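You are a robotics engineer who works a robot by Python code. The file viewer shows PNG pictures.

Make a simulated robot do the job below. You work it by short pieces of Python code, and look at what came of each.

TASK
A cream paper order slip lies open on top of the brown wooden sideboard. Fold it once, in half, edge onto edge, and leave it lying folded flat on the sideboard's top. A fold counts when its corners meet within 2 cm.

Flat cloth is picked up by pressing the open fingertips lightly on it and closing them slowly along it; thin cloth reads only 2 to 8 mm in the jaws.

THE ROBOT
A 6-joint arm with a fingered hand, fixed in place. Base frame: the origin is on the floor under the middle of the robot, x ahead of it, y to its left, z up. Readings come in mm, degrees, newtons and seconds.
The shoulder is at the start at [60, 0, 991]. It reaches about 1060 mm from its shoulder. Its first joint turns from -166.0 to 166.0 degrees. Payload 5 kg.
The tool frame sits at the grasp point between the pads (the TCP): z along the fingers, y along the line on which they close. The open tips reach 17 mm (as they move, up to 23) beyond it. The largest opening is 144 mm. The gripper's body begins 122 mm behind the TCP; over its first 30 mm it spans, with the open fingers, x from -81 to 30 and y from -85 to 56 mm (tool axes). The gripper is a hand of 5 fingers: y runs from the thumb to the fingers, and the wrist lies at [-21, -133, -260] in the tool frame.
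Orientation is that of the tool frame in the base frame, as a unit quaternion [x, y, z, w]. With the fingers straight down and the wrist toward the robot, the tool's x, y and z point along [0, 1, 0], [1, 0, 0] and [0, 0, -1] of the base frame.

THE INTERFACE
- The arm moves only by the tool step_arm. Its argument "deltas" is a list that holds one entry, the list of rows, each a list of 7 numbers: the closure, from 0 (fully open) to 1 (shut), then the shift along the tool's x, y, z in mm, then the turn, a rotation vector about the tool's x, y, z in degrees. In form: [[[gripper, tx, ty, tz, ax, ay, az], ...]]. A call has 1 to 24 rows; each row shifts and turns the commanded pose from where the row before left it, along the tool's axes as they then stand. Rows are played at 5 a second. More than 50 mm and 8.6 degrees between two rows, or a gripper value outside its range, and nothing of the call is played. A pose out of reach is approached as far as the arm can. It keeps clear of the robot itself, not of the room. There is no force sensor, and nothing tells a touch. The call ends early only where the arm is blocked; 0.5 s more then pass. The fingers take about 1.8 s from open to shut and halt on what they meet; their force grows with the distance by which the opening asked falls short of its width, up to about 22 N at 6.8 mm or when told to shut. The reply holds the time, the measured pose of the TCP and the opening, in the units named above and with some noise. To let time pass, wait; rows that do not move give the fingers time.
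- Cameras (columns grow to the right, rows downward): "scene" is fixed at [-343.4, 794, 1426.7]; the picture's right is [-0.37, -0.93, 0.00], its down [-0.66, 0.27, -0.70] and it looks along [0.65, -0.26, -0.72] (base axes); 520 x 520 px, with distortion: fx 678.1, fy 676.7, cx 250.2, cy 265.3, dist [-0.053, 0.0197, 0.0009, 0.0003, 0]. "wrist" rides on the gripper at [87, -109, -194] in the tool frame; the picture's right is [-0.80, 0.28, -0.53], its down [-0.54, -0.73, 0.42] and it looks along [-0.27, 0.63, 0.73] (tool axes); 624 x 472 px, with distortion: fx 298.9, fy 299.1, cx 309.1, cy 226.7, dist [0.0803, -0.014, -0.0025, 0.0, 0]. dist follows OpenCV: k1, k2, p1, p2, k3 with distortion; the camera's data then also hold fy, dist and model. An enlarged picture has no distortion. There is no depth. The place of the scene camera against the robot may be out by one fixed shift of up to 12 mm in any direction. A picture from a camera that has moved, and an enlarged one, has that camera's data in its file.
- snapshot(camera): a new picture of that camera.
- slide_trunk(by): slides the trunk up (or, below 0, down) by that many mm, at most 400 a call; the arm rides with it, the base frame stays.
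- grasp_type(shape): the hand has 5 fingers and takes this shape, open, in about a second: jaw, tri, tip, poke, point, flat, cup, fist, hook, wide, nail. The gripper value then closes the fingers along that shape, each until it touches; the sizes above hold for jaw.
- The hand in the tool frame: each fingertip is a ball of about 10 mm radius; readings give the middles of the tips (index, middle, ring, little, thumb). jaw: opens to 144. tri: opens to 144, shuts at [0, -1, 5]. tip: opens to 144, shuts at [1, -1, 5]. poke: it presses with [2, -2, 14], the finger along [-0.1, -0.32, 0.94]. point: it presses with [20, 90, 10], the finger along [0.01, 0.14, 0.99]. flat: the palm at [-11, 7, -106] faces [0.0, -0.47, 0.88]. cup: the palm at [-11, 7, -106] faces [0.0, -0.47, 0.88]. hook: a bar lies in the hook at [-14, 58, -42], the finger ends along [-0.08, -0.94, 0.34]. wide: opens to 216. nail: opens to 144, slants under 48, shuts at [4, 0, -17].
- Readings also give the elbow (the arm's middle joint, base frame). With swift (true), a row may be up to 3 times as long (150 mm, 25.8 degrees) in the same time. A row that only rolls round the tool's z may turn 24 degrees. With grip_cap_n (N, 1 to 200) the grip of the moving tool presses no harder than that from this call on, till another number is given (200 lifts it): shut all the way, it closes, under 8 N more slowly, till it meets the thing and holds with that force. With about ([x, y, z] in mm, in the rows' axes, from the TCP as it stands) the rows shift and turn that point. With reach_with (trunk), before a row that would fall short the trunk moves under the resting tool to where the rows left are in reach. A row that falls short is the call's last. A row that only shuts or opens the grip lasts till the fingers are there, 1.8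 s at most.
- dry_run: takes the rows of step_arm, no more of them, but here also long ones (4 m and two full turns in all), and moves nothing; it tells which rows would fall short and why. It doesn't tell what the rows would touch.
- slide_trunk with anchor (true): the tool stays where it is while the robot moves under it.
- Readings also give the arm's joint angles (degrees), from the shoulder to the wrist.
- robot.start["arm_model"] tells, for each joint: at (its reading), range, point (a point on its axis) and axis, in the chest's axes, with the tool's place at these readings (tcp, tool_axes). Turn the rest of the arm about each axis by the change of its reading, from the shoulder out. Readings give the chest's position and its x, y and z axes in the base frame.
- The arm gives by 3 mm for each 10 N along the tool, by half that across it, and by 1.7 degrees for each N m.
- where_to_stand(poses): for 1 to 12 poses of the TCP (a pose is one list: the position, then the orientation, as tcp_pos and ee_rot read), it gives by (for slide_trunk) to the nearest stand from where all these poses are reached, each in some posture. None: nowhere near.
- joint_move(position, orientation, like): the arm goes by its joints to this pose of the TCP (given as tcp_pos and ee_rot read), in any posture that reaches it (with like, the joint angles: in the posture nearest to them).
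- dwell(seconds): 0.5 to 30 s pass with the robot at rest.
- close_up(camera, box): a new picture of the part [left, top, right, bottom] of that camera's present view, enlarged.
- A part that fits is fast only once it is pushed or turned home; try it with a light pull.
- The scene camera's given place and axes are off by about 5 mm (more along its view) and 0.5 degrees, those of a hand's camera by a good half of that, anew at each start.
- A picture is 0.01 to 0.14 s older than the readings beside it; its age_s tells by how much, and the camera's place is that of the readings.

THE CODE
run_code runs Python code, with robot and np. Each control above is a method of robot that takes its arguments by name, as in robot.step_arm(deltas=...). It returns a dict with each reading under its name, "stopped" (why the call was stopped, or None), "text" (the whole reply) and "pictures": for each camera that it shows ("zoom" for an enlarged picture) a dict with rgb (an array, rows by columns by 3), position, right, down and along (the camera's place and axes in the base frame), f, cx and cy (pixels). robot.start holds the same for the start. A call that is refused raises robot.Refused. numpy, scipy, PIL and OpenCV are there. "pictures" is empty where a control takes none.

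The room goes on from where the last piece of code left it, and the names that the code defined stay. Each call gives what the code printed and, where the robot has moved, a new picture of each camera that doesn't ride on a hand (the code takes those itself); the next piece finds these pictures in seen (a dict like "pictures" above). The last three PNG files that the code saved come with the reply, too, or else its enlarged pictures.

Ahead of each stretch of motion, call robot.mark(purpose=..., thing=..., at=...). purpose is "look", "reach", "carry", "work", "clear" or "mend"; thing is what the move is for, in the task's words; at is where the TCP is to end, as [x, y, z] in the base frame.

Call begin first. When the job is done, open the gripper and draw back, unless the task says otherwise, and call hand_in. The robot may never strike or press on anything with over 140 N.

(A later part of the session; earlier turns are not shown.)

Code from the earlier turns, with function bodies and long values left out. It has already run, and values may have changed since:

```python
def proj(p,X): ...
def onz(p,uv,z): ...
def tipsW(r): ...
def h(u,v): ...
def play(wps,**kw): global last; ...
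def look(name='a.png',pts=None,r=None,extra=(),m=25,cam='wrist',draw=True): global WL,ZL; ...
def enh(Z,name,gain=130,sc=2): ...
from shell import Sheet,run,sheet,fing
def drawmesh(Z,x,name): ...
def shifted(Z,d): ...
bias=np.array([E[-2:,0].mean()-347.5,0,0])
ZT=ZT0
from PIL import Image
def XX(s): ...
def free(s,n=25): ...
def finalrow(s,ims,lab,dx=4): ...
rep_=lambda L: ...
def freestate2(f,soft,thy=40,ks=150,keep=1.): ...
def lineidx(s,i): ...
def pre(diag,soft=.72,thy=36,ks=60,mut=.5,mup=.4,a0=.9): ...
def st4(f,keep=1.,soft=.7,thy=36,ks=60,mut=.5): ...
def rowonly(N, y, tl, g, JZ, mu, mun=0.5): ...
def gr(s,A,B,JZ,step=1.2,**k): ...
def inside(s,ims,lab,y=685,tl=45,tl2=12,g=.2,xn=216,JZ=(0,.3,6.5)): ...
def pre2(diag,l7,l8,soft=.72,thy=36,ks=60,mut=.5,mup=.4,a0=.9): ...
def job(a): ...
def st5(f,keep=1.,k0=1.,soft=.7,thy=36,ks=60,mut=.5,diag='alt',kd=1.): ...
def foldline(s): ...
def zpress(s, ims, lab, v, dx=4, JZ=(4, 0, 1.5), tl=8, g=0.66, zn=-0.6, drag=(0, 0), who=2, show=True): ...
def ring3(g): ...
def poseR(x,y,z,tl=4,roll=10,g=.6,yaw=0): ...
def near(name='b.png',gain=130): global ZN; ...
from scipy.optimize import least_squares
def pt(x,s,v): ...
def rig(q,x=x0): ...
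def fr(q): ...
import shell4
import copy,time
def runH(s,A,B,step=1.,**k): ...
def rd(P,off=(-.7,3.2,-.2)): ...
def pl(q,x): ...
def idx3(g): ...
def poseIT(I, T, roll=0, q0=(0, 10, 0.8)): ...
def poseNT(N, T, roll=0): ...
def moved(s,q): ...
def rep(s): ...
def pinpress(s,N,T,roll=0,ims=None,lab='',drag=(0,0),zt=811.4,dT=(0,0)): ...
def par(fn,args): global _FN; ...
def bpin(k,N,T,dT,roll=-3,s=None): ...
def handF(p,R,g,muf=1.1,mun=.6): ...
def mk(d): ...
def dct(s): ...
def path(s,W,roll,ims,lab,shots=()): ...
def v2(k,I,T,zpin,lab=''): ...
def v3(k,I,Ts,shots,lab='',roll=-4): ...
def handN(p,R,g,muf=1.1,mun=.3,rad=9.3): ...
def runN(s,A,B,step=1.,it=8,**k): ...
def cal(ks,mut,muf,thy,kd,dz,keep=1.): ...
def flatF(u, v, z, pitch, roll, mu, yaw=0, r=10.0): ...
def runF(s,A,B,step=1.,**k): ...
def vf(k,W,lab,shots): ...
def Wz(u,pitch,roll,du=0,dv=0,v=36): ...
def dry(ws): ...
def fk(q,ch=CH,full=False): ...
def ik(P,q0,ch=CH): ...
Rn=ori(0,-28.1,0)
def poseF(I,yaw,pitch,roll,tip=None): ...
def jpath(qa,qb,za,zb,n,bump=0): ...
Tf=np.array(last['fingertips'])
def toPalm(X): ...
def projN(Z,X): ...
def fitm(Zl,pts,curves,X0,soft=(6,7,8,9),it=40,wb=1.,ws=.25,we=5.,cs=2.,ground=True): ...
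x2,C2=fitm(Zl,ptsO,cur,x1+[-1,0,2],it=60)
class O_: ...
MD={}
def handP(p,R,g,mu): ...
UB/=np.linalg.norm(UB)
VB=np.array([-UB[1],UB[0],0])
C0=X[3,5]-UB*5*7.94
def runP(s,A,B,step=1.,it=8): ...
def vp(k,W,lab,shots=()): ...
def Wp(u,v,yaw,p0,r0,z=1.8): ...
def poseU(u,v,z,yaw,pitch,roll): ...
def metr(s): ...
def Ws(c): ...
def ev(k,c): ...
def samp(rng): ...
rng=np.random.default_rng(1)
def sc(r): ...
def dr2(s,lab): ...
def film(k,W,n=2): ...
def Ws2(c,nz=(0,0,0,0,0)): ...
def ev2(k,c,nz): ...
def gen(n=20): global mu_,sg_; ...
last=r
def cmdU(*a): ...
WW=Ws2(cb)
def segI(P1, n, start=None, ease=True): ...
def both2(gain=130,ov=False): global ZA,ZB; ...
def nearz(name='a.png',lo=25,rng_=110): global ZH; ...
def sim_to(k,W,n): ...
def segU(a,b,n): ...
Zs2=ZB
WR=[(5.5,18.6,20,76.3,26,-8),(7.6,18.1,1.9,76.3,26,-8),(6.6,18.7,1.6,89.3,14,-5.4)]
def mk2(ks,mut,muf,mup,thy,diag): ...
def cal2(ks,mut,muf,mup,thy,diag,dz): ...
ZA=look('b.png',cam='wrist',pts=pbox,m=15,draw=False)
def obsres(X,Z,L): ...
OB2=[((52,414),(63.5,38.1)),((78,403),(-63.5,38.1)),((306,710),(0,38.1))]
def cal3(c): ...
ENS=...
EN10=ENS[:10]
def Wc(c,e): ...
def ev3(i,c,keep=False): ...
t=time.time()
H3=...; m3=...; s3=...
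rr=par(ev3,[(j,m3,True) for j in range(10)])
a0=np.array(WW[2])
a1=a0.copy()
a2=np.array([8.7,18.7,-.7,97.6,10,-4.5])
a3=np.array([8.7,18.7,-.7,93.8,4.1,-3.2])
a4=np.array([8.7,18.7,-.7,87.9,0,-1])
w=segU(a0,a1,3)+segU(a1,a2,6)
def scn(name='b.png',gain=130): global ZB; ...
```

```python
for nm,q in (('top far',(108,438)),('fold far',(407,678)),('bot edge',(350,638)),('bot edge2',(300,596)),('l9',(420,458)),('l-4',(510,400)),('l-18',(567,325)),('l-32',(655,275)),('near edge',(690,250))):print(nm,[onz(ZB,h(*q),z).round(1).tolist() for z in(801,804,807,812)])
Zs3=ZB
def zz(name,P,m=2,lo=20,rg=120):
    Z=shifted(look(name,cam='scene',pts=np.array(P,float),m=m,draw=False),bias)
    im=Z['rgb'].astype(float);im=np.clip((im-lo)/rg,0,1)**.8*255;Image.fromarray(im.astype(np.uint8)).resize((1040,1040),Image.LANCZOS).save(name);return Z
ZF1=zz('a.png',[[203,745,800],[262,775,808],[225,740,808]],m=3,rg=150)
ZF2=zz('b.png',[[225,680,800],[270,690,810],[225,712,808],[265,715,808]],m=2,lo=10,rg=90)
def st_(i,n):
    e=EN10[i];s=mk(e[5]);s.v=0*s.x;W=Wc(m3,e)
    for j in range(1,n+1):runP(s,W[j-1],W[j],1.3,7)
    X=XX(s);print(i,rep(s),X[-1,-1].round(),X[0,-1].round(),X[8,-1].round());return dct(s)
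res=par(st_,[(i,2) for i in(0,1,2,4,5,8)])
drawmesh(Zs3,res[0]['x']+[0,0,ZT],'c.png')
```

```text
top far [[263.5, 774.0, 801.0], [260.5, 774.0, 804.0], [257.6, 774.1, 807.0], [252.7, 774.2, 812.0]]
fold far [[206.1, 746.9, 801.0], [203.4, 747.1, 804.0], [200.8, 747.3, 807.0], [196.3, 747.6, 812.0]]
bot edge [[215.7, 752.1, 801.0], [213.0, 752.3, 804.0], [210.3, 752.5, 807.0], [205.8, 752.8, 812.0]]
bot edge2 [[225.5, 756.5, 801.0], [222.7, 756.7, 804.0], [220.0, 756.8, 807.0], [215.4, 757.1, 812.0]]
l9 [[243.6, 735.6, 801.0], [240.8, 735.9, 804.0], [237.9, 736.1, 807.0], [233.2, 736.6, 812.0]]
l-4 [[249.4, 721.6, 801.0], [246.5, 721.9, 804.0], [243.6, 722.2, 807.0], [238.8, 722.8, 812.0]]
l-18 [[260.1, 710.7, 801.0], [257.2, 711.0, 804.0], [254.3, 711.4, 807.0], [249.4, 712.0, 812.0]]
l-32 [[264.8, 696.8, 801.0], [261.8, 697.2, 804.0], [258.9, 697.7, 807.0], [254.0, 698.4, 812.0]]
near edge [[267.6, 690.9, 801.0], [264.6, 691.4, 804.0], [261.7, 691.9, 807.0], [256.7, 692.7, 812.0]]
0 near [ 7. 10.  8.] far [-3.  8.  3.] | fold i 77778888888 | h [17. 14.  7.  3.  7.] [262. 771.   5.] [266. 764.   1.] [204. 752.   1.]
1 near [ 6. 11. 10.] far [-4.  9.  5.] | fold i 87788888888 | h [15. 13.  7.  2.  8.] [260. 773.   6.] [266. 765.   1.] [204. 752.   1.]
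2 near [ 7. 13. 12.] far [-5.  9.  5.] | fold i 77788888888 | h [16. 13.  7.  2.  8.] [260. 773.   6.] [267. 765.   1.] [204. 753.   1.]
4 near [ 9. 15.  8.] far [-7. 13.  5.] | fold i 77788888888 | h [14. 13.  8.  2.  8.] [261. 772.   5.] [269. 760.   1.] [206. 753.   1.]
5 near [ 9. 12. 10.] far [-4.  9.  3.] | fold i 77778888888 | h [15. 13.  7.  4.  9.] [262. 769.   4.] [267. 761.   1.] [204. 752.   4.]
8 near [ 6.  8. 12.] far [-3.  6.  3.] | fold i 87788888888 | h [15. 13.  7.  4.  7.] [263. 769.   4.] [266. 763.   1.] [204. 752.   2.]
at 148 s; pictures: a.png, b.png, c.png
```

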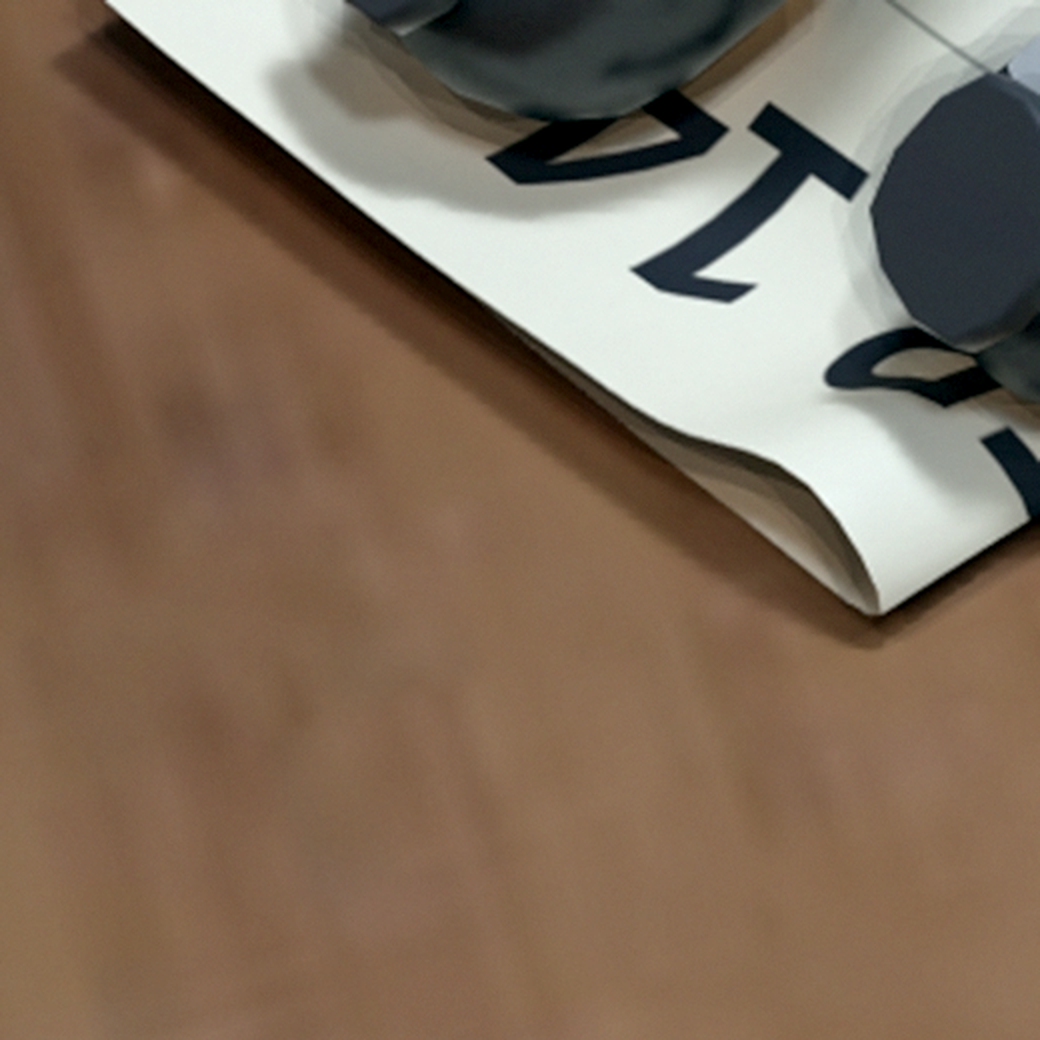

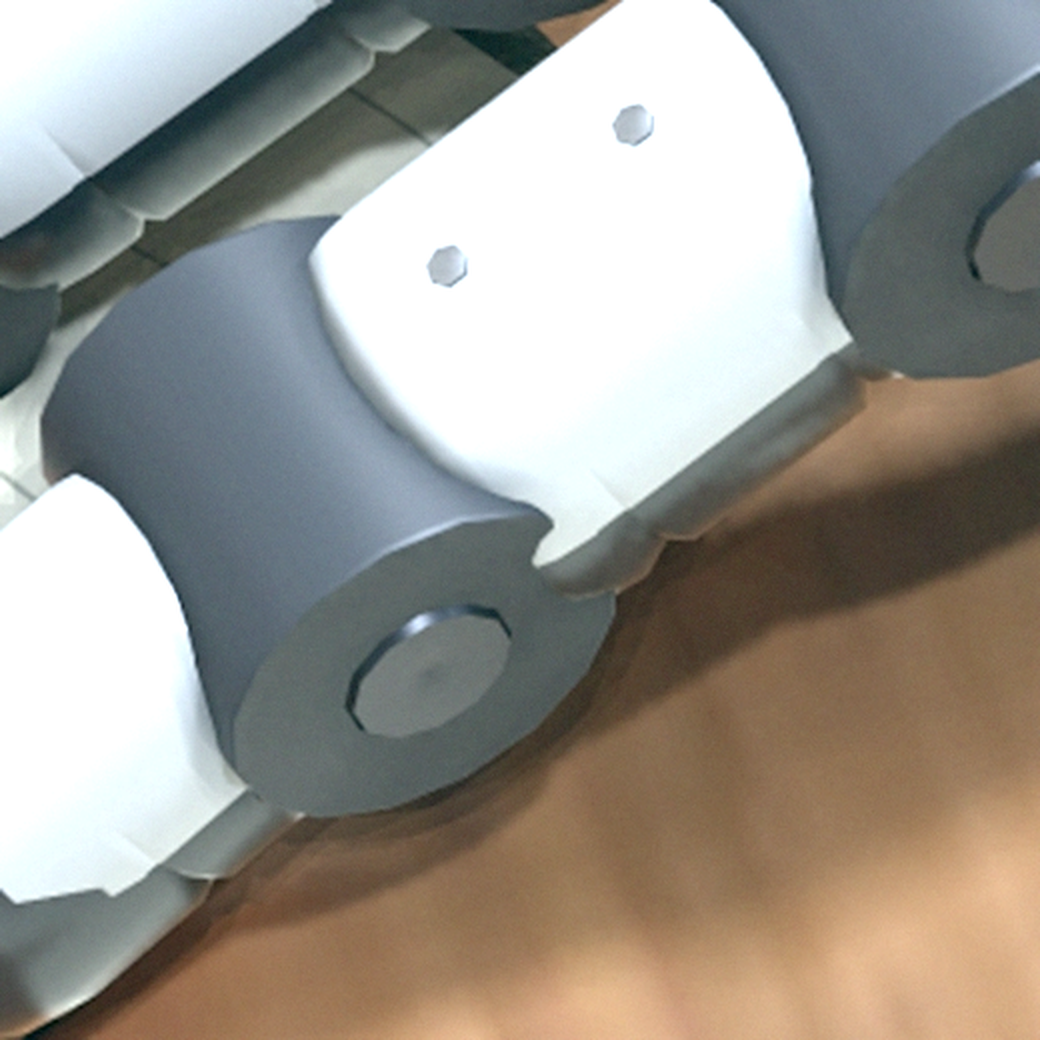

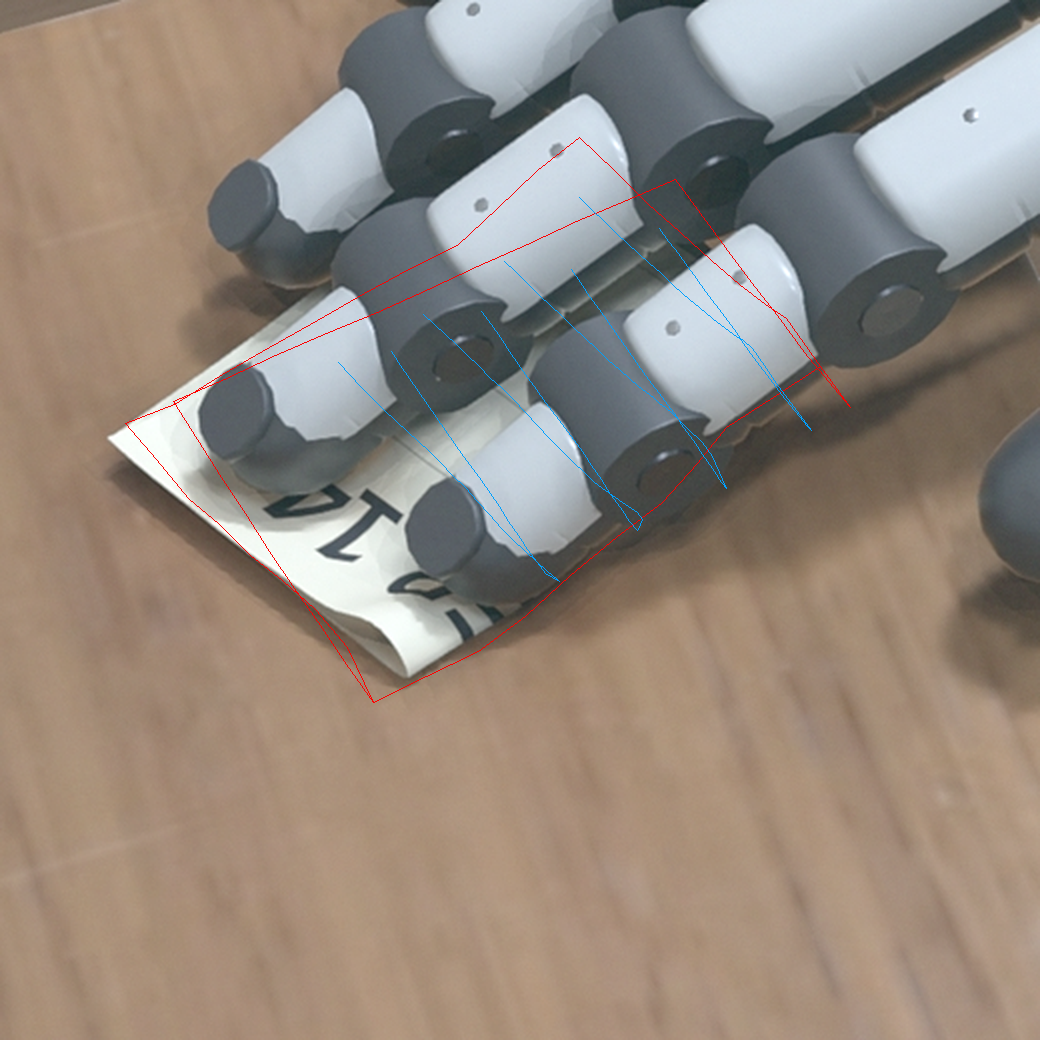

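```python
b1=a2.copy();b1[2]=12;b2=np.array([13,22,50,106,6,-4])
robot.mark(purpose='mend',thing='cream paper order slip',at=list(map(float,cmdU(*b2)[0])))
w=segU(a2,b1,3)+segU(b1,b2,5);r=dry(w);play(w);print(last['joint angles'],tipsW(last))
pbox=np.array([[228,670,800],[200,752,800],[300,700,800],[268,780,825],[228,670,830],[300,700,830.]])
def both2(gain=130):
    global ZA,ZB
    ZA=look('a.png',cam='wrist',pts=pbox,m=4,draw=False);enh(ZA,'a.png',gain=gain)
    ZB=shifted(look('b.png',cam='scene',pts=pbox,m=6,draw=False),bias);enh(ZB,'b.png',gain=gain)
both2()
```

```text
every row is in reach
fingertips at the last pose, as now bent (base frame): [[221.0, 734.0, 859.0], [247.0, 759.0, 860.0], [281.0, 755.0, 864.0], [321.0, 729.0, 869.0], [200.0, 661.0, 864.0]]
t 151.0 tcp [275.8, 633.8, 777.7] err [0.3 3.2 2. ] [-0.5 -0.1  0.3] gap 136.1 g 0.0 stopped None
   index [16.5, 136.8, -35.0] thumb [57.8, 79.8, -66.8] | world [223.1 735.9 861.3] [201.  662.1 865.9]
[-55.9, 53.2, 0.0, 103.2, -48.5, -53.8, 33.9] [[223.1 735.9 861.3]
 [248.9 760.2 862.7]
 [282.5 755.7 865.5]
 [322.5 730.8 870.8]
 [201.  662.1 865.9]]
at 151 s; pictures: scene, a.png, b.png
```

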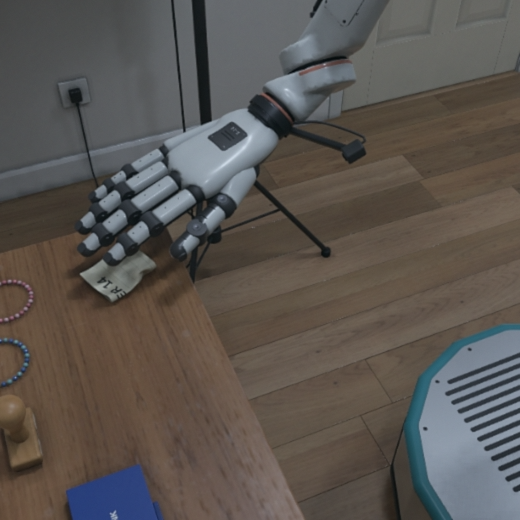

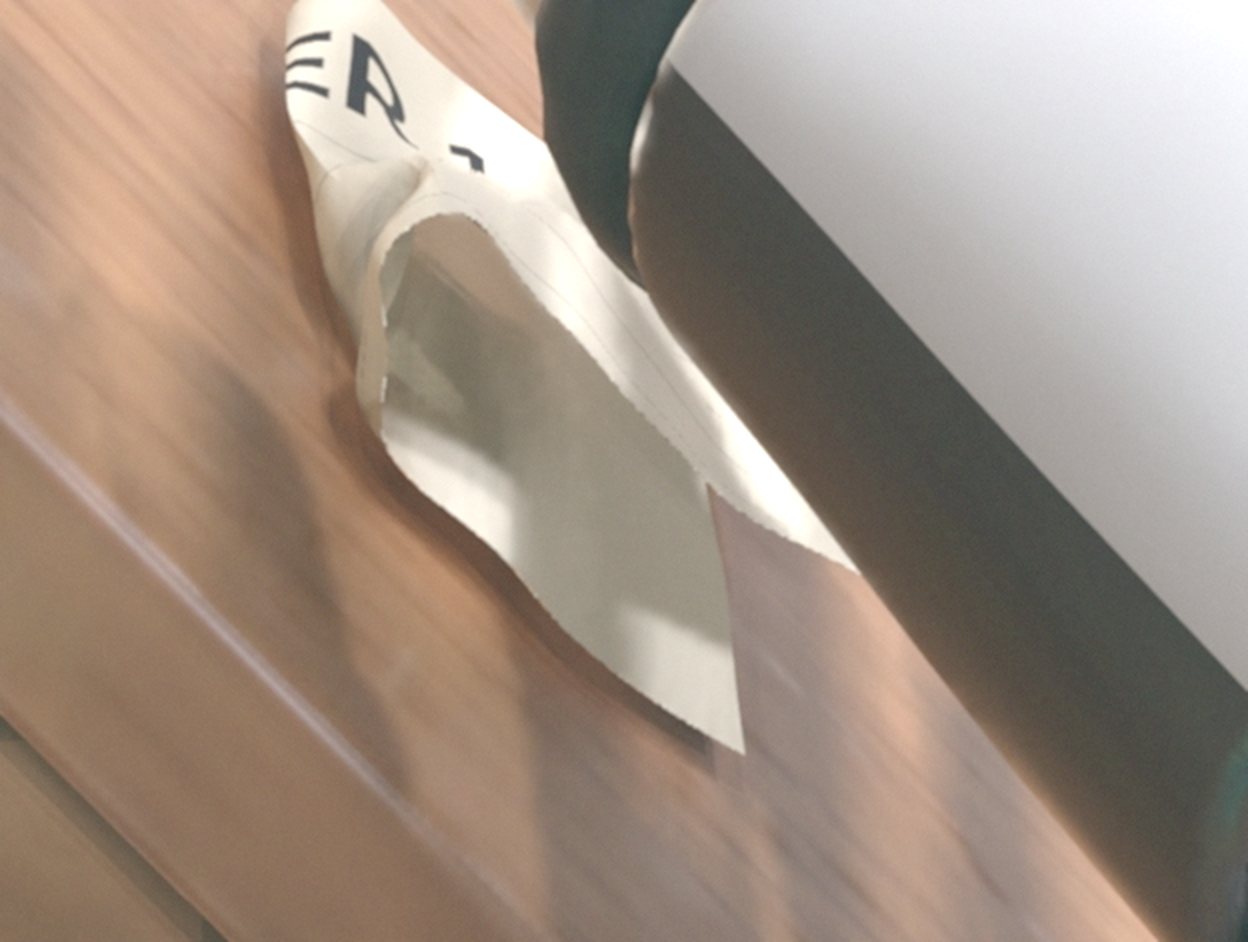

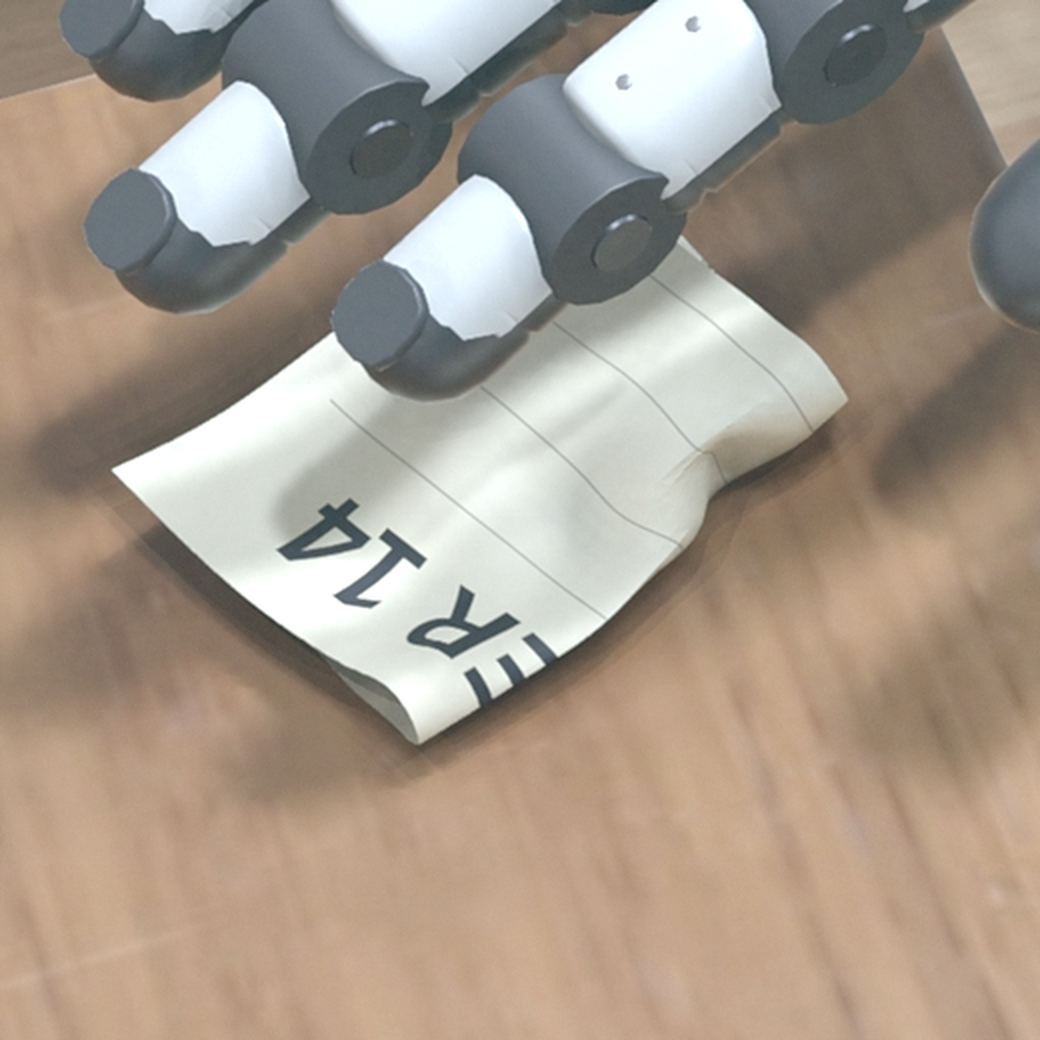

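```python
Z4,Z5=ZA,ZB
pts2=[(0,(745,754),(-63.5,-38.1)),(1,(112,470),(63.5,38.1)),(1,(331,400),(56,9.1)),(0,(330,36),(5.3,27.2)),(1,(469,673),(5.3,27.2)),(0,(329,93),(5.3,17)),(1,(525,637),(5.3,17))]
cur2=[(0,('v',-38.1,-63.5,63.5),[(700,730),(650,698),(600,660),(555,620),(520,578),(480,540),(430,498),(400,470),(383,435),(385,390),(386,330),(381,280),(388,250),(410,228),(450,213),(480,225),(510,265),(560,320),(620,392),(670,445),(708,485),(760,525),(810,548),(860,573)]),
(0,('v',-32,-16,56),[(470,197),(500,235),(540,280),(600,345),(660,412),(700,450),(430,195),(390,222),(370,255),(360,330)]),
(0,('v',-18.3,-12,12),[(425,160),(415,180),(385,215),(345,270)]),(0,('v',-4.6,-4,20),[(318,185),(330,170),(360,162),(400,160)]),(0,('v',9.1,-1,20),[(297,122),(330,140),(380,158)]),
(0,('v',38.1,-2,56),[(297,3),(382,3),(410,35),(450,70),(500,108),(545,142)]),(0,('s',-63.5,-38,38),[(735,660),(725,570),(708,485)]),
(1,('v',38.1,0,63.5),[(170,530),(230,590),(300,640),(345,667),(385,686),(408,712),(418,742)]),(1,('v',38.1,-30,0),[(400,732),(370,703),(335,667)]),(1,('s',63.5,-38,38),[(200,425),(270,378),(330,335)]),
(1,('v',9.1,-1,56),[(400,455),(470,513),(540,568),(608,618)]),(1,('v',-4.6,-3,56),[(482,388),(540,437),(590,488),(620,515),(660,535),(682,547)]),(1,('v',-18.3,-12,56),[(556,322),(610,365),(660,410),(697,448),(716,455),(723,483)]),
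(1,('v',-32,-4,56),[(652,277),(720,328),(770,370),(795,400),(812,430)]),(1,('v',-38.1,-2,63.5),[(684,237),(715,270),(770,315),(815,350),(840,385),(848,400)])]
def rg2(q):
    x=pl(q,x2);r=[]
    for ci,p_,sv in pts2:r+=list(proj([Z4,Z5][ci],pt(x,*sv))-h(*p_))
    return r
o=least_squares(rg2,[25,10,0]);print(o.x);xi=pl(o.x,x2)
x3,C3=fitm([Z4,Z5],pts2,cur2,xi,it=80)
X=x3.reshape(17,11,3);print(X[0,0],X[0,-1],X[-1,0],X[-1,-1])
def frame(x):
    X=x.reshape(17,11,3);U=X[0,3:].mean(0)-X[5,3:].mean(0);U[2]=0;U/=np.linalg.norm(U);V=np.array([-U[1],U[0],0]);C=X[3,5]-U*5*7.94;C[2]=0;return U,V,C
U3,V3,C3_=frame(x3);print(np.degrees(np.arctan2(V3[1],V3[0])),C3_)
for i in list(range(4,13))+[14,16]: print(i,'u',((X[i]-C3_)@U3).round(),'z',(X[i,:,2]-ZT).round())
for n_,Z,c in zip('ab',[Z4,Z5],C3):drawmesh(shifted(Z,c),x3,n_+'.png')
s=mk(MD['F']);s.x=x3-[0,0,ZT];print(rep(s),metr(s))
```

```text
[24.2  5.8  7.9]
rms obs 0.55 edge 0.13 cam [[0.7, 0.1, -0.4], [-0.7, -0.1, -0.4]]
[283.9 693.4 807.4] [263.3 766.6 804.8] [282.5 703.8 824.7] [255.3 773.7 817.6]
105.93663330896074 [212.7 712.6   0. ]
4 u [32. 32. 32. 32. 32. 32. 32. 32. 32. 32. 32.] z [7. 5. 3. 2. 2. 2. 2. 2. 3. 4. 5.]
5 u [24. 24. 24. 24. 24. 24. 24. 24. 24. 24. 24.] z [7. 4. 3. 2. 2. 2. 2. 3. 3. 4. 6.]
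6 u [16. 16. 16. 16. 16. 16. 16. 16. 16. 16. 16.] z [9. 6. 3. 3. 3. 3. 2. 3. 4. 5. 7.]
7 u [12. 11. 14.  9. 10. 10.  9.  8.  8.  8.  8.] z [15. 12. 10.  8.  8.  8.  7.  5.  6.  6.  8.]
8 u [ 6.  8. 12.  9.  4.  3.  2.  1.  1.  1.  0.] z [21. 19. 18. 15. 13. 11.  9.  8.  8.  8.  9.]
9 u [10. 10.  9.  9.  9. 11.  9.  8.  7.  5.  3.] z [27. 27. 25. 22. 17. 11. 11. 12. 13. 15. 16.]
10 u [18. 17. 17. 17. 17. 18. 17. 16. 14. 13. 11.] z [25. 25. 25. 23. 20. 14. 10. 11. 11. 13. 15.]
11 u [26. 25. 25. 25. 24. 25. 24. 23. 22. 20. 19.] z [25. 24. 24. 24. 21. 16. 13. 10. 10. 12. 14.]
12 u [33. 33. 33. 32. 32. 31. 31. 30. 29. 28. 27.] z [23. 23. 22. 22. 23. 20. 17. 13. 10. 12. 14.]
14 u [49. 49. 48. 48. 48. 47. 46. 46. 45. 44. 42.] z [21. 21. 20. 19. 19. 18. 16. 14. 12. 13. 15.]
16 u [65. 64. 64. 64. 63. 62. 62. 61. 60. 59. 58.] z [25. 23. 20. 19. 18. 17. 16. 15. 15. 15. 17.]
near [ 2. 10. 17.] far [-6.  9. 13.] | fold i 88998888888 | h [27. 25. 20. 12. 16.] [ 6.7 20.3 16.7 27.4]
at 151 s; pictures: a.png, b.png
```

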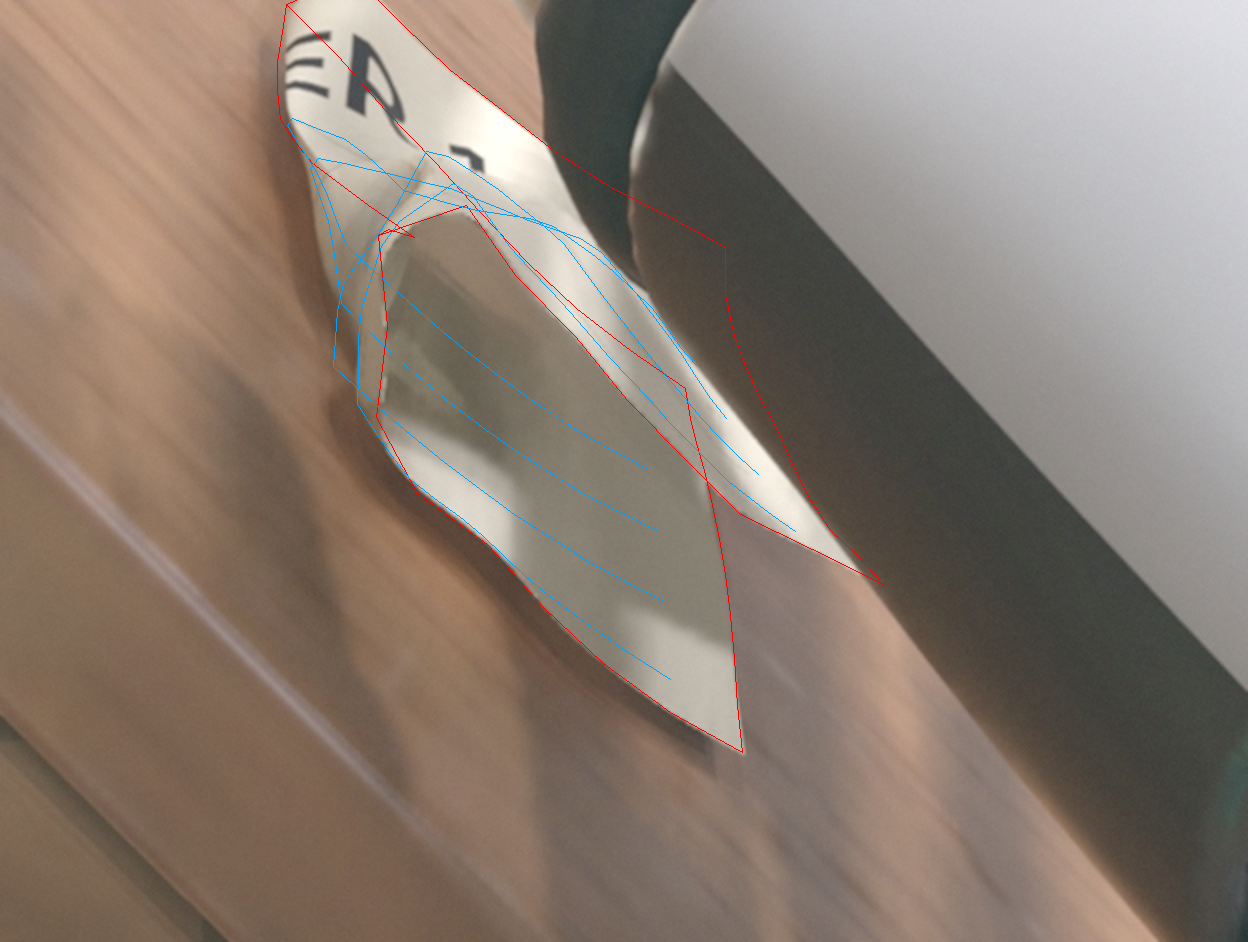

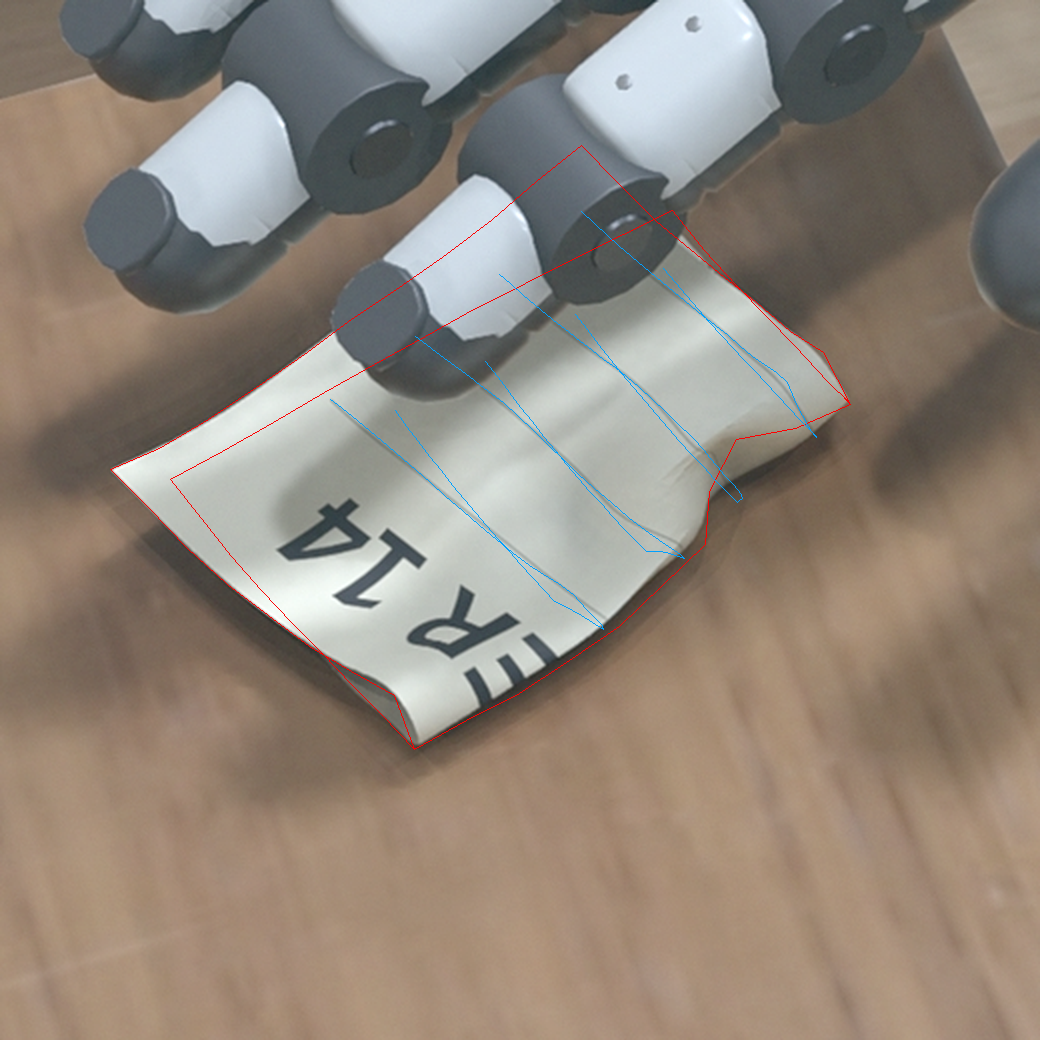

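```python
OB3=[((108,438),(63.5,38.1)),((407,678),(0,38.1)),((300,596),(-22,38.1)),((420,458),(34,9.1))]
WR3=WR+[(6.6,18.7,.9,89.3,14,-5.4),(7.,17,.9,97.6,10,-4.5)]
def cal4(c):
    ks,mut,muf,mup,thy,diag,dz,du=c
    s=mk2(ks,mut,muf,mup,thy,diag);W=np.array(WR3)+[du,0,dz,0,0,0];W[3:,2]=np.maximum(W[3:,2],1.4)
    runP(s,W[0],W[1],1.3,7);X=XX(s);d1=(X[-1,-1]-X[0,-1])[1]-10.8
    runP(s,W[1],W[2],1.3,7)
    for _ in range(3):s.step(s.F,7)
    e=obsres(s.x,Zs2,OB2);rel=e[:2]-e[2:4];err=(rel**2).sum()+.15*(e**2).sum()+.3*d1**2
    runP(s,W[2],W[3],1.3,7);runP(s,W[3],W[4],1.3,7);X=XX(s)
    ub=X[0,-1]-X[7,-1];ab=np.degrees(np.arctan2(ub[1],ub[0]));ut=X[16,-1]-X[10,-1];at=np.degrees(np.arctan2(ut[1],ut[0]))
    err+=.3*(ab-25)**2+.3*(at-26)**2;r3=rep(s);im=dr2(s,'')
    B=W[-1];ez=np.array([0,0,1.,0,0,0]);runP(s,B,B+10*ez,1.8,7);runP(s,B+10*ez,B+32*ez,5,7);free(s,10)
    m=metr(s);err+=.1*((m[1]-20)**2+(m[2]-17)**2)+.5*(m[3]-27)**2
    return np.sqrt(err),c,(ab,at),r3,rep(s),m,dct(s),im
EN4=[];t=time.time()
while time.time()-t<330:
    EN4+=[r for r in par(cal4,[((float(np.exp(rng.uniform(np.log(5),np.log(35)))),rng.uniform(.05,.45),rng.uniform(.2,1.2),rng.uniform(.1,.7),rng.uniform(24,40),str(rng.choice(['alt','uni'])),rng.uniform(0,1.6),rng.uniform(-3,1)),) for _ in range(2)]) if r]
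EN4.sort(key=lambda r:r[0]);print(len(EN4))
for r in EN4[:12]:print(round(r[0],1),[round(a,2) if not isinstance(a,str) else a for a in r[1]],np.round(r[2]),r[3],'\n        free',r[4],r[5])
sheet([r[7] for r in EN4[:12]],'a.png',6)
```

```text
80
6.7 [15.73, 0.11, 0.52, 0.57, 35.05, 'uni', 0.07, -2.15] [18. 27.] near [ 2. 12. 11.] far [-5.  9.  7.] | fold i 88988888888 | h [25. 21. 12.  3.  8.] 
        free near [ 4. 11. 20.] far [-3.  9.  9.] | fold i 88988888888 | h [27. 24. 18. 10. 11.] [ 4.9 23.  12.7 27.2]
6.9 [7.87, 0.07, 0.28, 0.41, 24.25, 'alt', 0.48, -1.47] [24. 26.] near [-3.  5. 12.] far [-1.  1.  7.] | fold i 88988888888 | h [25. 20. 11.  2.  6.] 
        free near [-0.  4. 14.] far [-0.  2.  4.] | fold i 88988888888 | h [27. 23. 15.  8.  8.] [ 5.3 14.3  4.5 26.8]
7.9 [16.13, 0.06, 0.26, 0.22, 28.5, 'alt', 0.75, -0.7] [28. 29.] near [-3.  4. 11.] far [-1.  1.  7.] | fold i 88988888888 | h [26. 21. 11.  3.  6.] 
        free near [ 1.  5. 15.] far [0. 3. 4.] | fold i 88988888888 | h [27. 23. 16.  9.  9.] [ 5.1 15.5  4.4 27.2]
8.3 [6.68, 0.1, 0.8, 0.61, 31.57, 'uni', 1.27, -2.36] [28. 25.] near [-9.  1.  7.] far [-1. -2. 10.] | fold i 99998888888 | h [18. 15. 11.  2.  7.] 
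        free near [-1.  5. 15.] far [-1.  3.  3.] | fold i 89988888888 | h [25. 22. 15.  8. 10.] [ 6.  15.5  4.8 25.3]
8.8 [19.62, 0.34, 0.97, 0.65, 26.91, 'alt', 1.13, -0.42] [22. 20.] near [-6. -2.  0.] far [-1. -2.  7.] | fold i 89998888888 | h [17. 13. 10.  2.  5.] 
        free near [-3.  3. 13.] far [-0.  0.  5.] | fold i 89988888888 | h [25. 22. 15.  8. 10.] [ 7.5 13.2  5.5 24.8]
9.5 [7.44, 0.09, 0.2, 0.36, 25.85, 'uni', 0.49, -1.35] [13. 20.] near [ 0. 10. 15.] far [-5.  7.  6.] | fold i 88988888888 | h [25. 21. 12.  3.  7.] 
        free near [ 3.  9. 15.] far [-3.  7.  3.] | fold i 88988888888 | h [27. 24. 16. 10. 11.] [ 5.6 18.1  8.3 27.4]
9.5 [10.08, 0.2, 1.1, 0.54, 28.34, 'uni', 1.52, -1.47] [27. 24.] near [-9.  0.  8.] far [-1. -3. 10.] | fold i 99998888888 | h [17. 15. 10.  3.  7.] 
        free near [-3.  4. 15.] far [-1.  2.  4.] | fold i 89988888888 | h [25. 21. 15.  8.  9.] [ 6.1 15.9  4.5 25.1]
9.6 [8.05, 0.24, 1.16, 0.34, 30.26, 'alt', 0.49, 0.14] [15. 23.] near [ 7. 10.  9.] far [-3.  8.  5.] | fold i 77888888888 | h [17. 13.  8.  3.  7.] 
        free near [4. 7. 8.] far [-2.  5.  6.] | fold i 77888888888 | h [20. 17. 11.  7.  8.] [ 1.7 11.   8.3 20.4]
9.6 [14.73, 0.15, 0.76, 0.38, 25.54, 'uni', 0.79, -2.8] [26. 25.] near [-7.  2.  8.] far [-2. -0.  9.] | fold i 99988888888 | h [19. 16. 10.  3.  7.] 
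        free near [-2.  4. 15.] far [-0.  2.  4.] | fold i 89988888888 | h [26. 22. 15.  7. 10.] [ 6.  15.7  4.5 25.5]
9.9 [10.88, 0.26, 0.99, 0.34, 24.45, 'alt', 1.11, -2.99] [13. 20.] near [3. 8. 8.] far [-4.  6.  6.] | fold i 87788888888 | h [20. 16.  9.  3.  8.] 
        free near [ 2.  6. 11.] far [-2.  5.  5.] | fold i 88788888888 | h [23. 19. 12.  7.  9.] [ 4.4 12.9  7.  22.7]
10.0 [10.64, 0.15, 1.14, 0.49, 24.14, 'uni', 1.24, -0.99] [30. 28.] near [-8.  1.  8.] far [-1. -1. 10.] | fold i 99998888888 | h [19. 15. 10.  3.  7.] 
        free near [-2.  4. 15.] far [-0.  2.  4.] | fold i 89988888888 | h [25. 21. 15.  7.  9.] [ 6.1 16.   4.7 25.2]
10.1 [5.93, 0.19, 0.33, 0.58, 27.61, 'uni', 1.03, -0.76] [19. 18.] near [-10.   1.   7.] far [-2. -1.  9.] | fold i 99998888888 | h [15. 13. 11.  3.  6.] 
        free near [-3.  4. 14.] far [-1.  2.  5.] | fold i 89988888888 | h [24. 21. 15.  9. 11.] [ 6.3 15.2  5.3 24.5]
at 151 s; pictures: a.png
```

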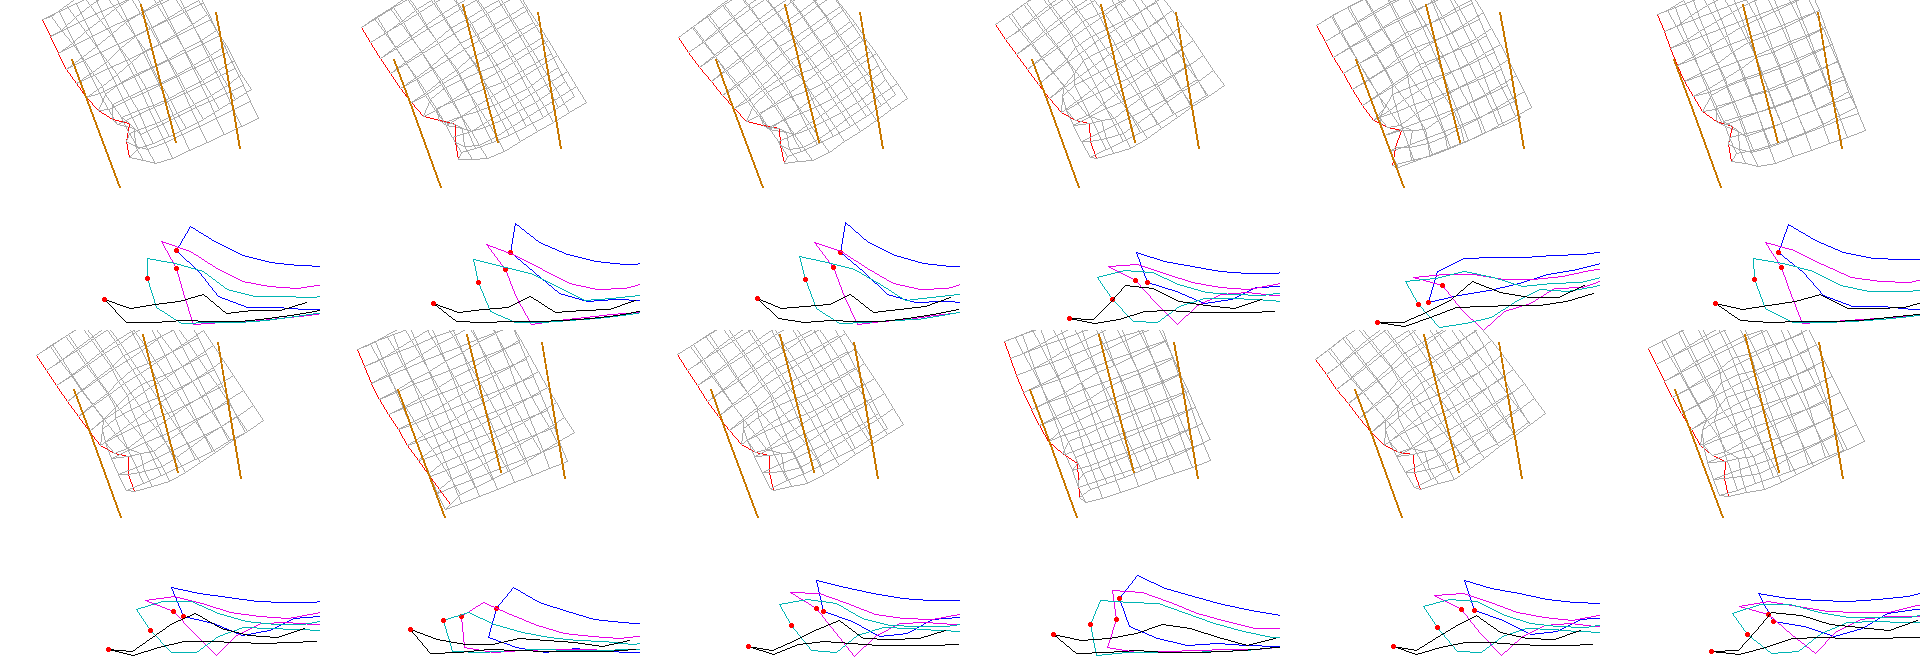

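```python
class Sh(shell4.Sheet):
    def contacts(s,x,F,F0):
        I,w,nn,gap,mu,vb=shell4.Sheet.contacts(s,x,F,F0)
        if getattr(s,'firm',0) and F:
            P=np.where((w.sum(1)>.5)[:,None],(x[I]*w[:,:,None]).sum(1),x[I[:,0]])
            for k in(0,3,6):
                c=F[k][0]
                if c[2]<9+2.6:mu=np.where(np.linalg.norm(P[:,:2]-c[:2],axis=1)<8,mu*s.firm,mu)
        return I,w,nn,gap,mu,vb
def mk(d):
    s=Sh.__new__(Sh);s.__dict__.update(copy.deepcopy(d));s.floor=None;return s
UB0,VB0,C00=UB.copy(),VB.copy(),C0.copy();UB,VB,C0=U3,V3,C3_
f3=O_();f3.x=x3-[0,0,max(0,x3[:,2].min()-ZT-.6)]
PAR=[(15,.12,.5,.55,36,'uni',.6),(8,.08,.35,.4,32,'alt',.6),(16,.1,.8,.3,32,'alt',.7),(7,.15,.8,.6,38,'uni',.55),(20,.3,1.,.6,32,'alt',.7),(10,.2,1.1,.5,36,'uni',.6)]
M2=[]
for ks,mut,muf,mup,thy,diag,soft in PAR:
    s=st5(f3,keep=1.,ks=ks,mut=mut,thy=thy,diag=diag,soft=soft);s.muf=muf;s.mup=mup;free(s,10);M2.append(dct(s));print(rep(s))
def Ws4(c,nz=(0,0,0,0,0)):
    u,v,yaw,p0,r0,d1,d2,d3,du,dv,firm=c;u+=nz[0];v+=nz[1];yaw+=nz[2];z=(1.5 if firm>.5 else 2.6)+nz[3];dp=nz[4];z0=max(16,29-(v+38)*np.sin(np.radians(p0+6)))
    return [(u-du,v-dv,z0+4,yaw,p0+dp,r0),(u,v,z,yaw,p0+dp,r0),(u,v,z,yaw+d1,p0*.55+dp,r0*.65),(u,v,z,yaw+d2,p0*.25+dp,r0*.35),(u,v,min(z,1.8),yaw+d3,dp,-1)]
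def ev4(k,c,nz=(0,0,0,0,0),keep=False):
    s=mk(M2[k]);s.F=None;s.v=0*s.x;W=Ws4(c,nz);s.firm=0;ims=[]
    for i in range(1,len(W)):
        runP(s,W[i-1],W[i],1.4,7);s.firm=5 if c[-1]>.5 else 0
        if keep:ims.append(dr2(s,'%d %d %s'%(k,i,metr(s))))
    m1=metr(s);r1=rep(s);s.firm=0
    B=np.array(W[-1],float);e=np.array([0,0,1.,0,0,0]);runP(s,B,B+8*e,1.8,7);runP(s,B+8*e,B+28*e,5,7);free(s,7)
    if keep:s.F=None;ims.append(dr2(s,'free %s'%metr(s)))
    return k,c,m1,metr(s),r1,rep(s),(dct(s) if keep else None),ims
def samp4():
    p0=rng.uniform(8,28);d1=rng.uniform(-10,12)*(rng.random()<.7);d2=d1*rng.uniform(0,1.3)
    return np.round([rng.uniform(7,20),rng.uniform(-8,34),rng.uniform(96,116),p0,-np.clip(.41*p0+rng.uniform(-4,4),0,16),d1,d2,d2*rng.uniform(-.3,1),rng.uniform(-6,6),rng.uniform(-8,2),rng.random()<.7])
R4=[];t=time.time()
while time.time()-t<380:
    c=samp4();rr=[r for r in par(ev4,[(int(k),c) for k in rng.choice(6,2,replace=False)]) if r];R4.append((np.mean([sc(r) for r in rr]),c,rr))
R4.sort(key=lambda a:a[0]);print(len(R4))
for a,c,rr in R4[:12]:
    print(round(a),c.astype(int).tolist())
    for r in rr:print('    ',r[0],r[3],r[5])
```

```text
near [ 3. 13. 29.] far [-6. 11. 16.] | fold i 88988888888 | h [27. 25. 20. 13. 13.]
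near [ 4. 12. 22.] far [-5. 10. 12.] | fold i 88978888888 | h [27. 25. 19. 12. 14.]
near [ 4. 12. 23.] far [-5. 10. 12.] | fold i 88978888888 | h [27. 25. 19. 12. 14.]
near [ 4. 14. 28.] far [-6. 12. 16.] | fold i 88988888888 | h [27. 25. 20. 12. 13.]
near [ 4. 12. 23.] far [-5. 10. 12.] | fold i 88978888888 | h [27. 25. 19. 12. 14.]
near [ 3. 13. 28.] far [-6. 11. 16.] | fold i 88988888888 | h [27. 25. 20. 12. 13.]
73
24 [11, -6, 115, 24, -10, 0, 0, 0, -5, -5, 1]
     1 [ 1.9  7.6  6.4 17.4] near [1. 4. 6.] far [-2.  4.  5.] | fold i 88888888888 | h [17. 14. 10.  6.  8.]
     3 [ 1.8  8.7 10.  15.2] near [2. 6. 6.] far [-3.  5.  8.] | fold i 88888888888 | h [15. 13.  9.  8. 11.]
28 [20, 15, 104, 19, -10, -6, -8, 2, 5, -4, 1]
     5 [ 1.6 12.7 12.  16.9] near [ 5. 10.  5.] far [-5.  9.  6.] | fold i 88888888888 | h [17. 15. 11. 10. 12.]
     3 [ 1.7 12.3 12.7 16.7] near [ 5. 10.  4.] far [-5.  9.  7.] | fold i 88888888888 | h [17. 16. 12. 10. 12.]
29 [12, 28, 105, 25, -8, 5, 6, 3, -3, -1, 1]
     1 [ 3.  13.2 10.4 17.6] near [ 7. 10.  5.] far [-3.  9.  5.] | fold i 77778888888 | h [18. 16. 11. 10. 14.]
     3 [ 1.3 13.1 12.5 14.7] near [ 6. 11.  3.] far [-5. 10.  5.] | fold i 88888888888 | h [15. 14. 11. 10. 12.]
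30 [14, 16, 112, 21, -11, 2, 0, 0, 2, -5, 1]
     3 [ 1.8 10.4  9.5 17.5] near [4. 8. 6.] far [-4.  7.  5.] | fold i 88888888888 | h [17. 16. 11.  9. 11.]
     5 [ 2.8 12.9  6.6 22.7] near [ 3.  7. 11.] far [-2.  5.  3.] | fold i 88888888888 | h [23. 18. 12.  8. 10.]
33 [17, 8, 111, 26, -13, 0, 0, 0, 2, -6, 1]
     2 [ 4.5 15.7 10.7 18.3] near [ 8. 11.  7.] far [-4.  9.  4.] | fold i 77778888888 | h [18. 15.  9. 10. 15.]
     3 [ 1.7 12.4 12.  17.1] near [ 5. 10.  5.] far [-5.  9.  6.] | fold i 88888888888 | h [17. 16. 12. 10. 12.]
33 [12, 16, 114, 26, -8, 0, 0, 0, -4, -3, 1]
     2 [ 4.2 13.8  8.  19.3] near [7. 8. 9.] far [-1.  6.  5.] | fold i 77778888888 | h [19. 16. 10. 10. 14.]
     1 [ 2.3 11.5  8.9 19.9] near [4. 8. 7.] far [-4.  7.  4.] | fold i 88888888888 | h [20. 17. 11.  9. 11.]
34 [18, 0, 107, 16, -5, 0, 0, 0, 1, -8, 0]
     3 [ 3.5 11.8 10.  19.3] near [5. 9. 6.] far [-4.  8.  4.] | fold i 87788888888 | h [19. 18. 13. 11. 14.]
     1 [ 4.4 13.2  9.9 20.3] near [6. 9. 7.] far [-4.  8.  4.] | fold i 87778888888 | h [20. 18. 13. 11. 16.]
34 [14, 14, 115, 11, -7, 6, 3, -1, 3, -6, 1]
     1 [ 2.1  8.3  6.2 19. ] near [2. 4. 7.] far [-2.  4.  5.] | fold i 88888888888 | h [19. 15. 10.  7.  8.]
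     4 [ 5.4 15.4  5.5 23.8] near [ 1.  4. 15.] far [-1.  2.  5.] | fold i 87788888888 | h [24. 19. 10.  8. 11.]
35 [17, 6, 106, 24, -9, 9, 6, 5, 5, -6, 0]
     5 [ 3.1 14.9 12.9 16.3] near [ 7. 12.  4.] far [-5. 11.  5.] | fold i 77778888888 | h [16. 16. 12. 11. 15.]
     2 [ 5.4 12.3  7.2 19.3] near [5. 8. 8.] far [-2.  6.  3.] | fold i 77778888888 | h [19. 15. 10. 11. 16.]
35 [17, -2, 101, 20, -6, 11, 12, 5, -2, -2, 1]
     3 [ 1.8 13.2 12.9 16.2] near [ 6. 11.  5.] far [-6. 10.  6.] | fold i 88888888888 | h [16. 15. 11. 10. 13.]
     5 [ 4.1 19.4 11.6 21.6] near [ 7. 13. 13.] far [-5. 10.  3.] | fold i 87788888888 | h [22. 18. 12. 11. 13.]
36 [9, 6, 106, 27, -9, 6, 1, 1, -6, -4, 1]
     3 [ 1.7 11.5 13.2 16.2] near [ 5. 10.  4.] far [-5.  9.  8.] | fold i 88888888888 | h [16. 14. 11. 10. 12.]
     4 [ 8.9  3.4 11.7 19.6] near [-0.  1.  3.] far [-1.  1. 12.] | fold i 88988888888 | h [18. 18. 14.  9. 13.]
36 [19, 20, 109, 27, -9, 0, 0, 0, 3, 1, 1]
     1 [ 3.9 13.6 10.7 19.9] near [ 6. 10.  6.] far [-4.  9.  4.] | fold i 77778888888 | h [20. 18. 12. 11. 15.]
     3 [ 2.9 15.2 11.3 22.1] near [ 7. 11.  8.] far [-5. 10.  3.] | fold i 77788888888 | h [22. 20. 14. 11. 13.]
at 151 s; pictures: none, as the robot has not moved
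```

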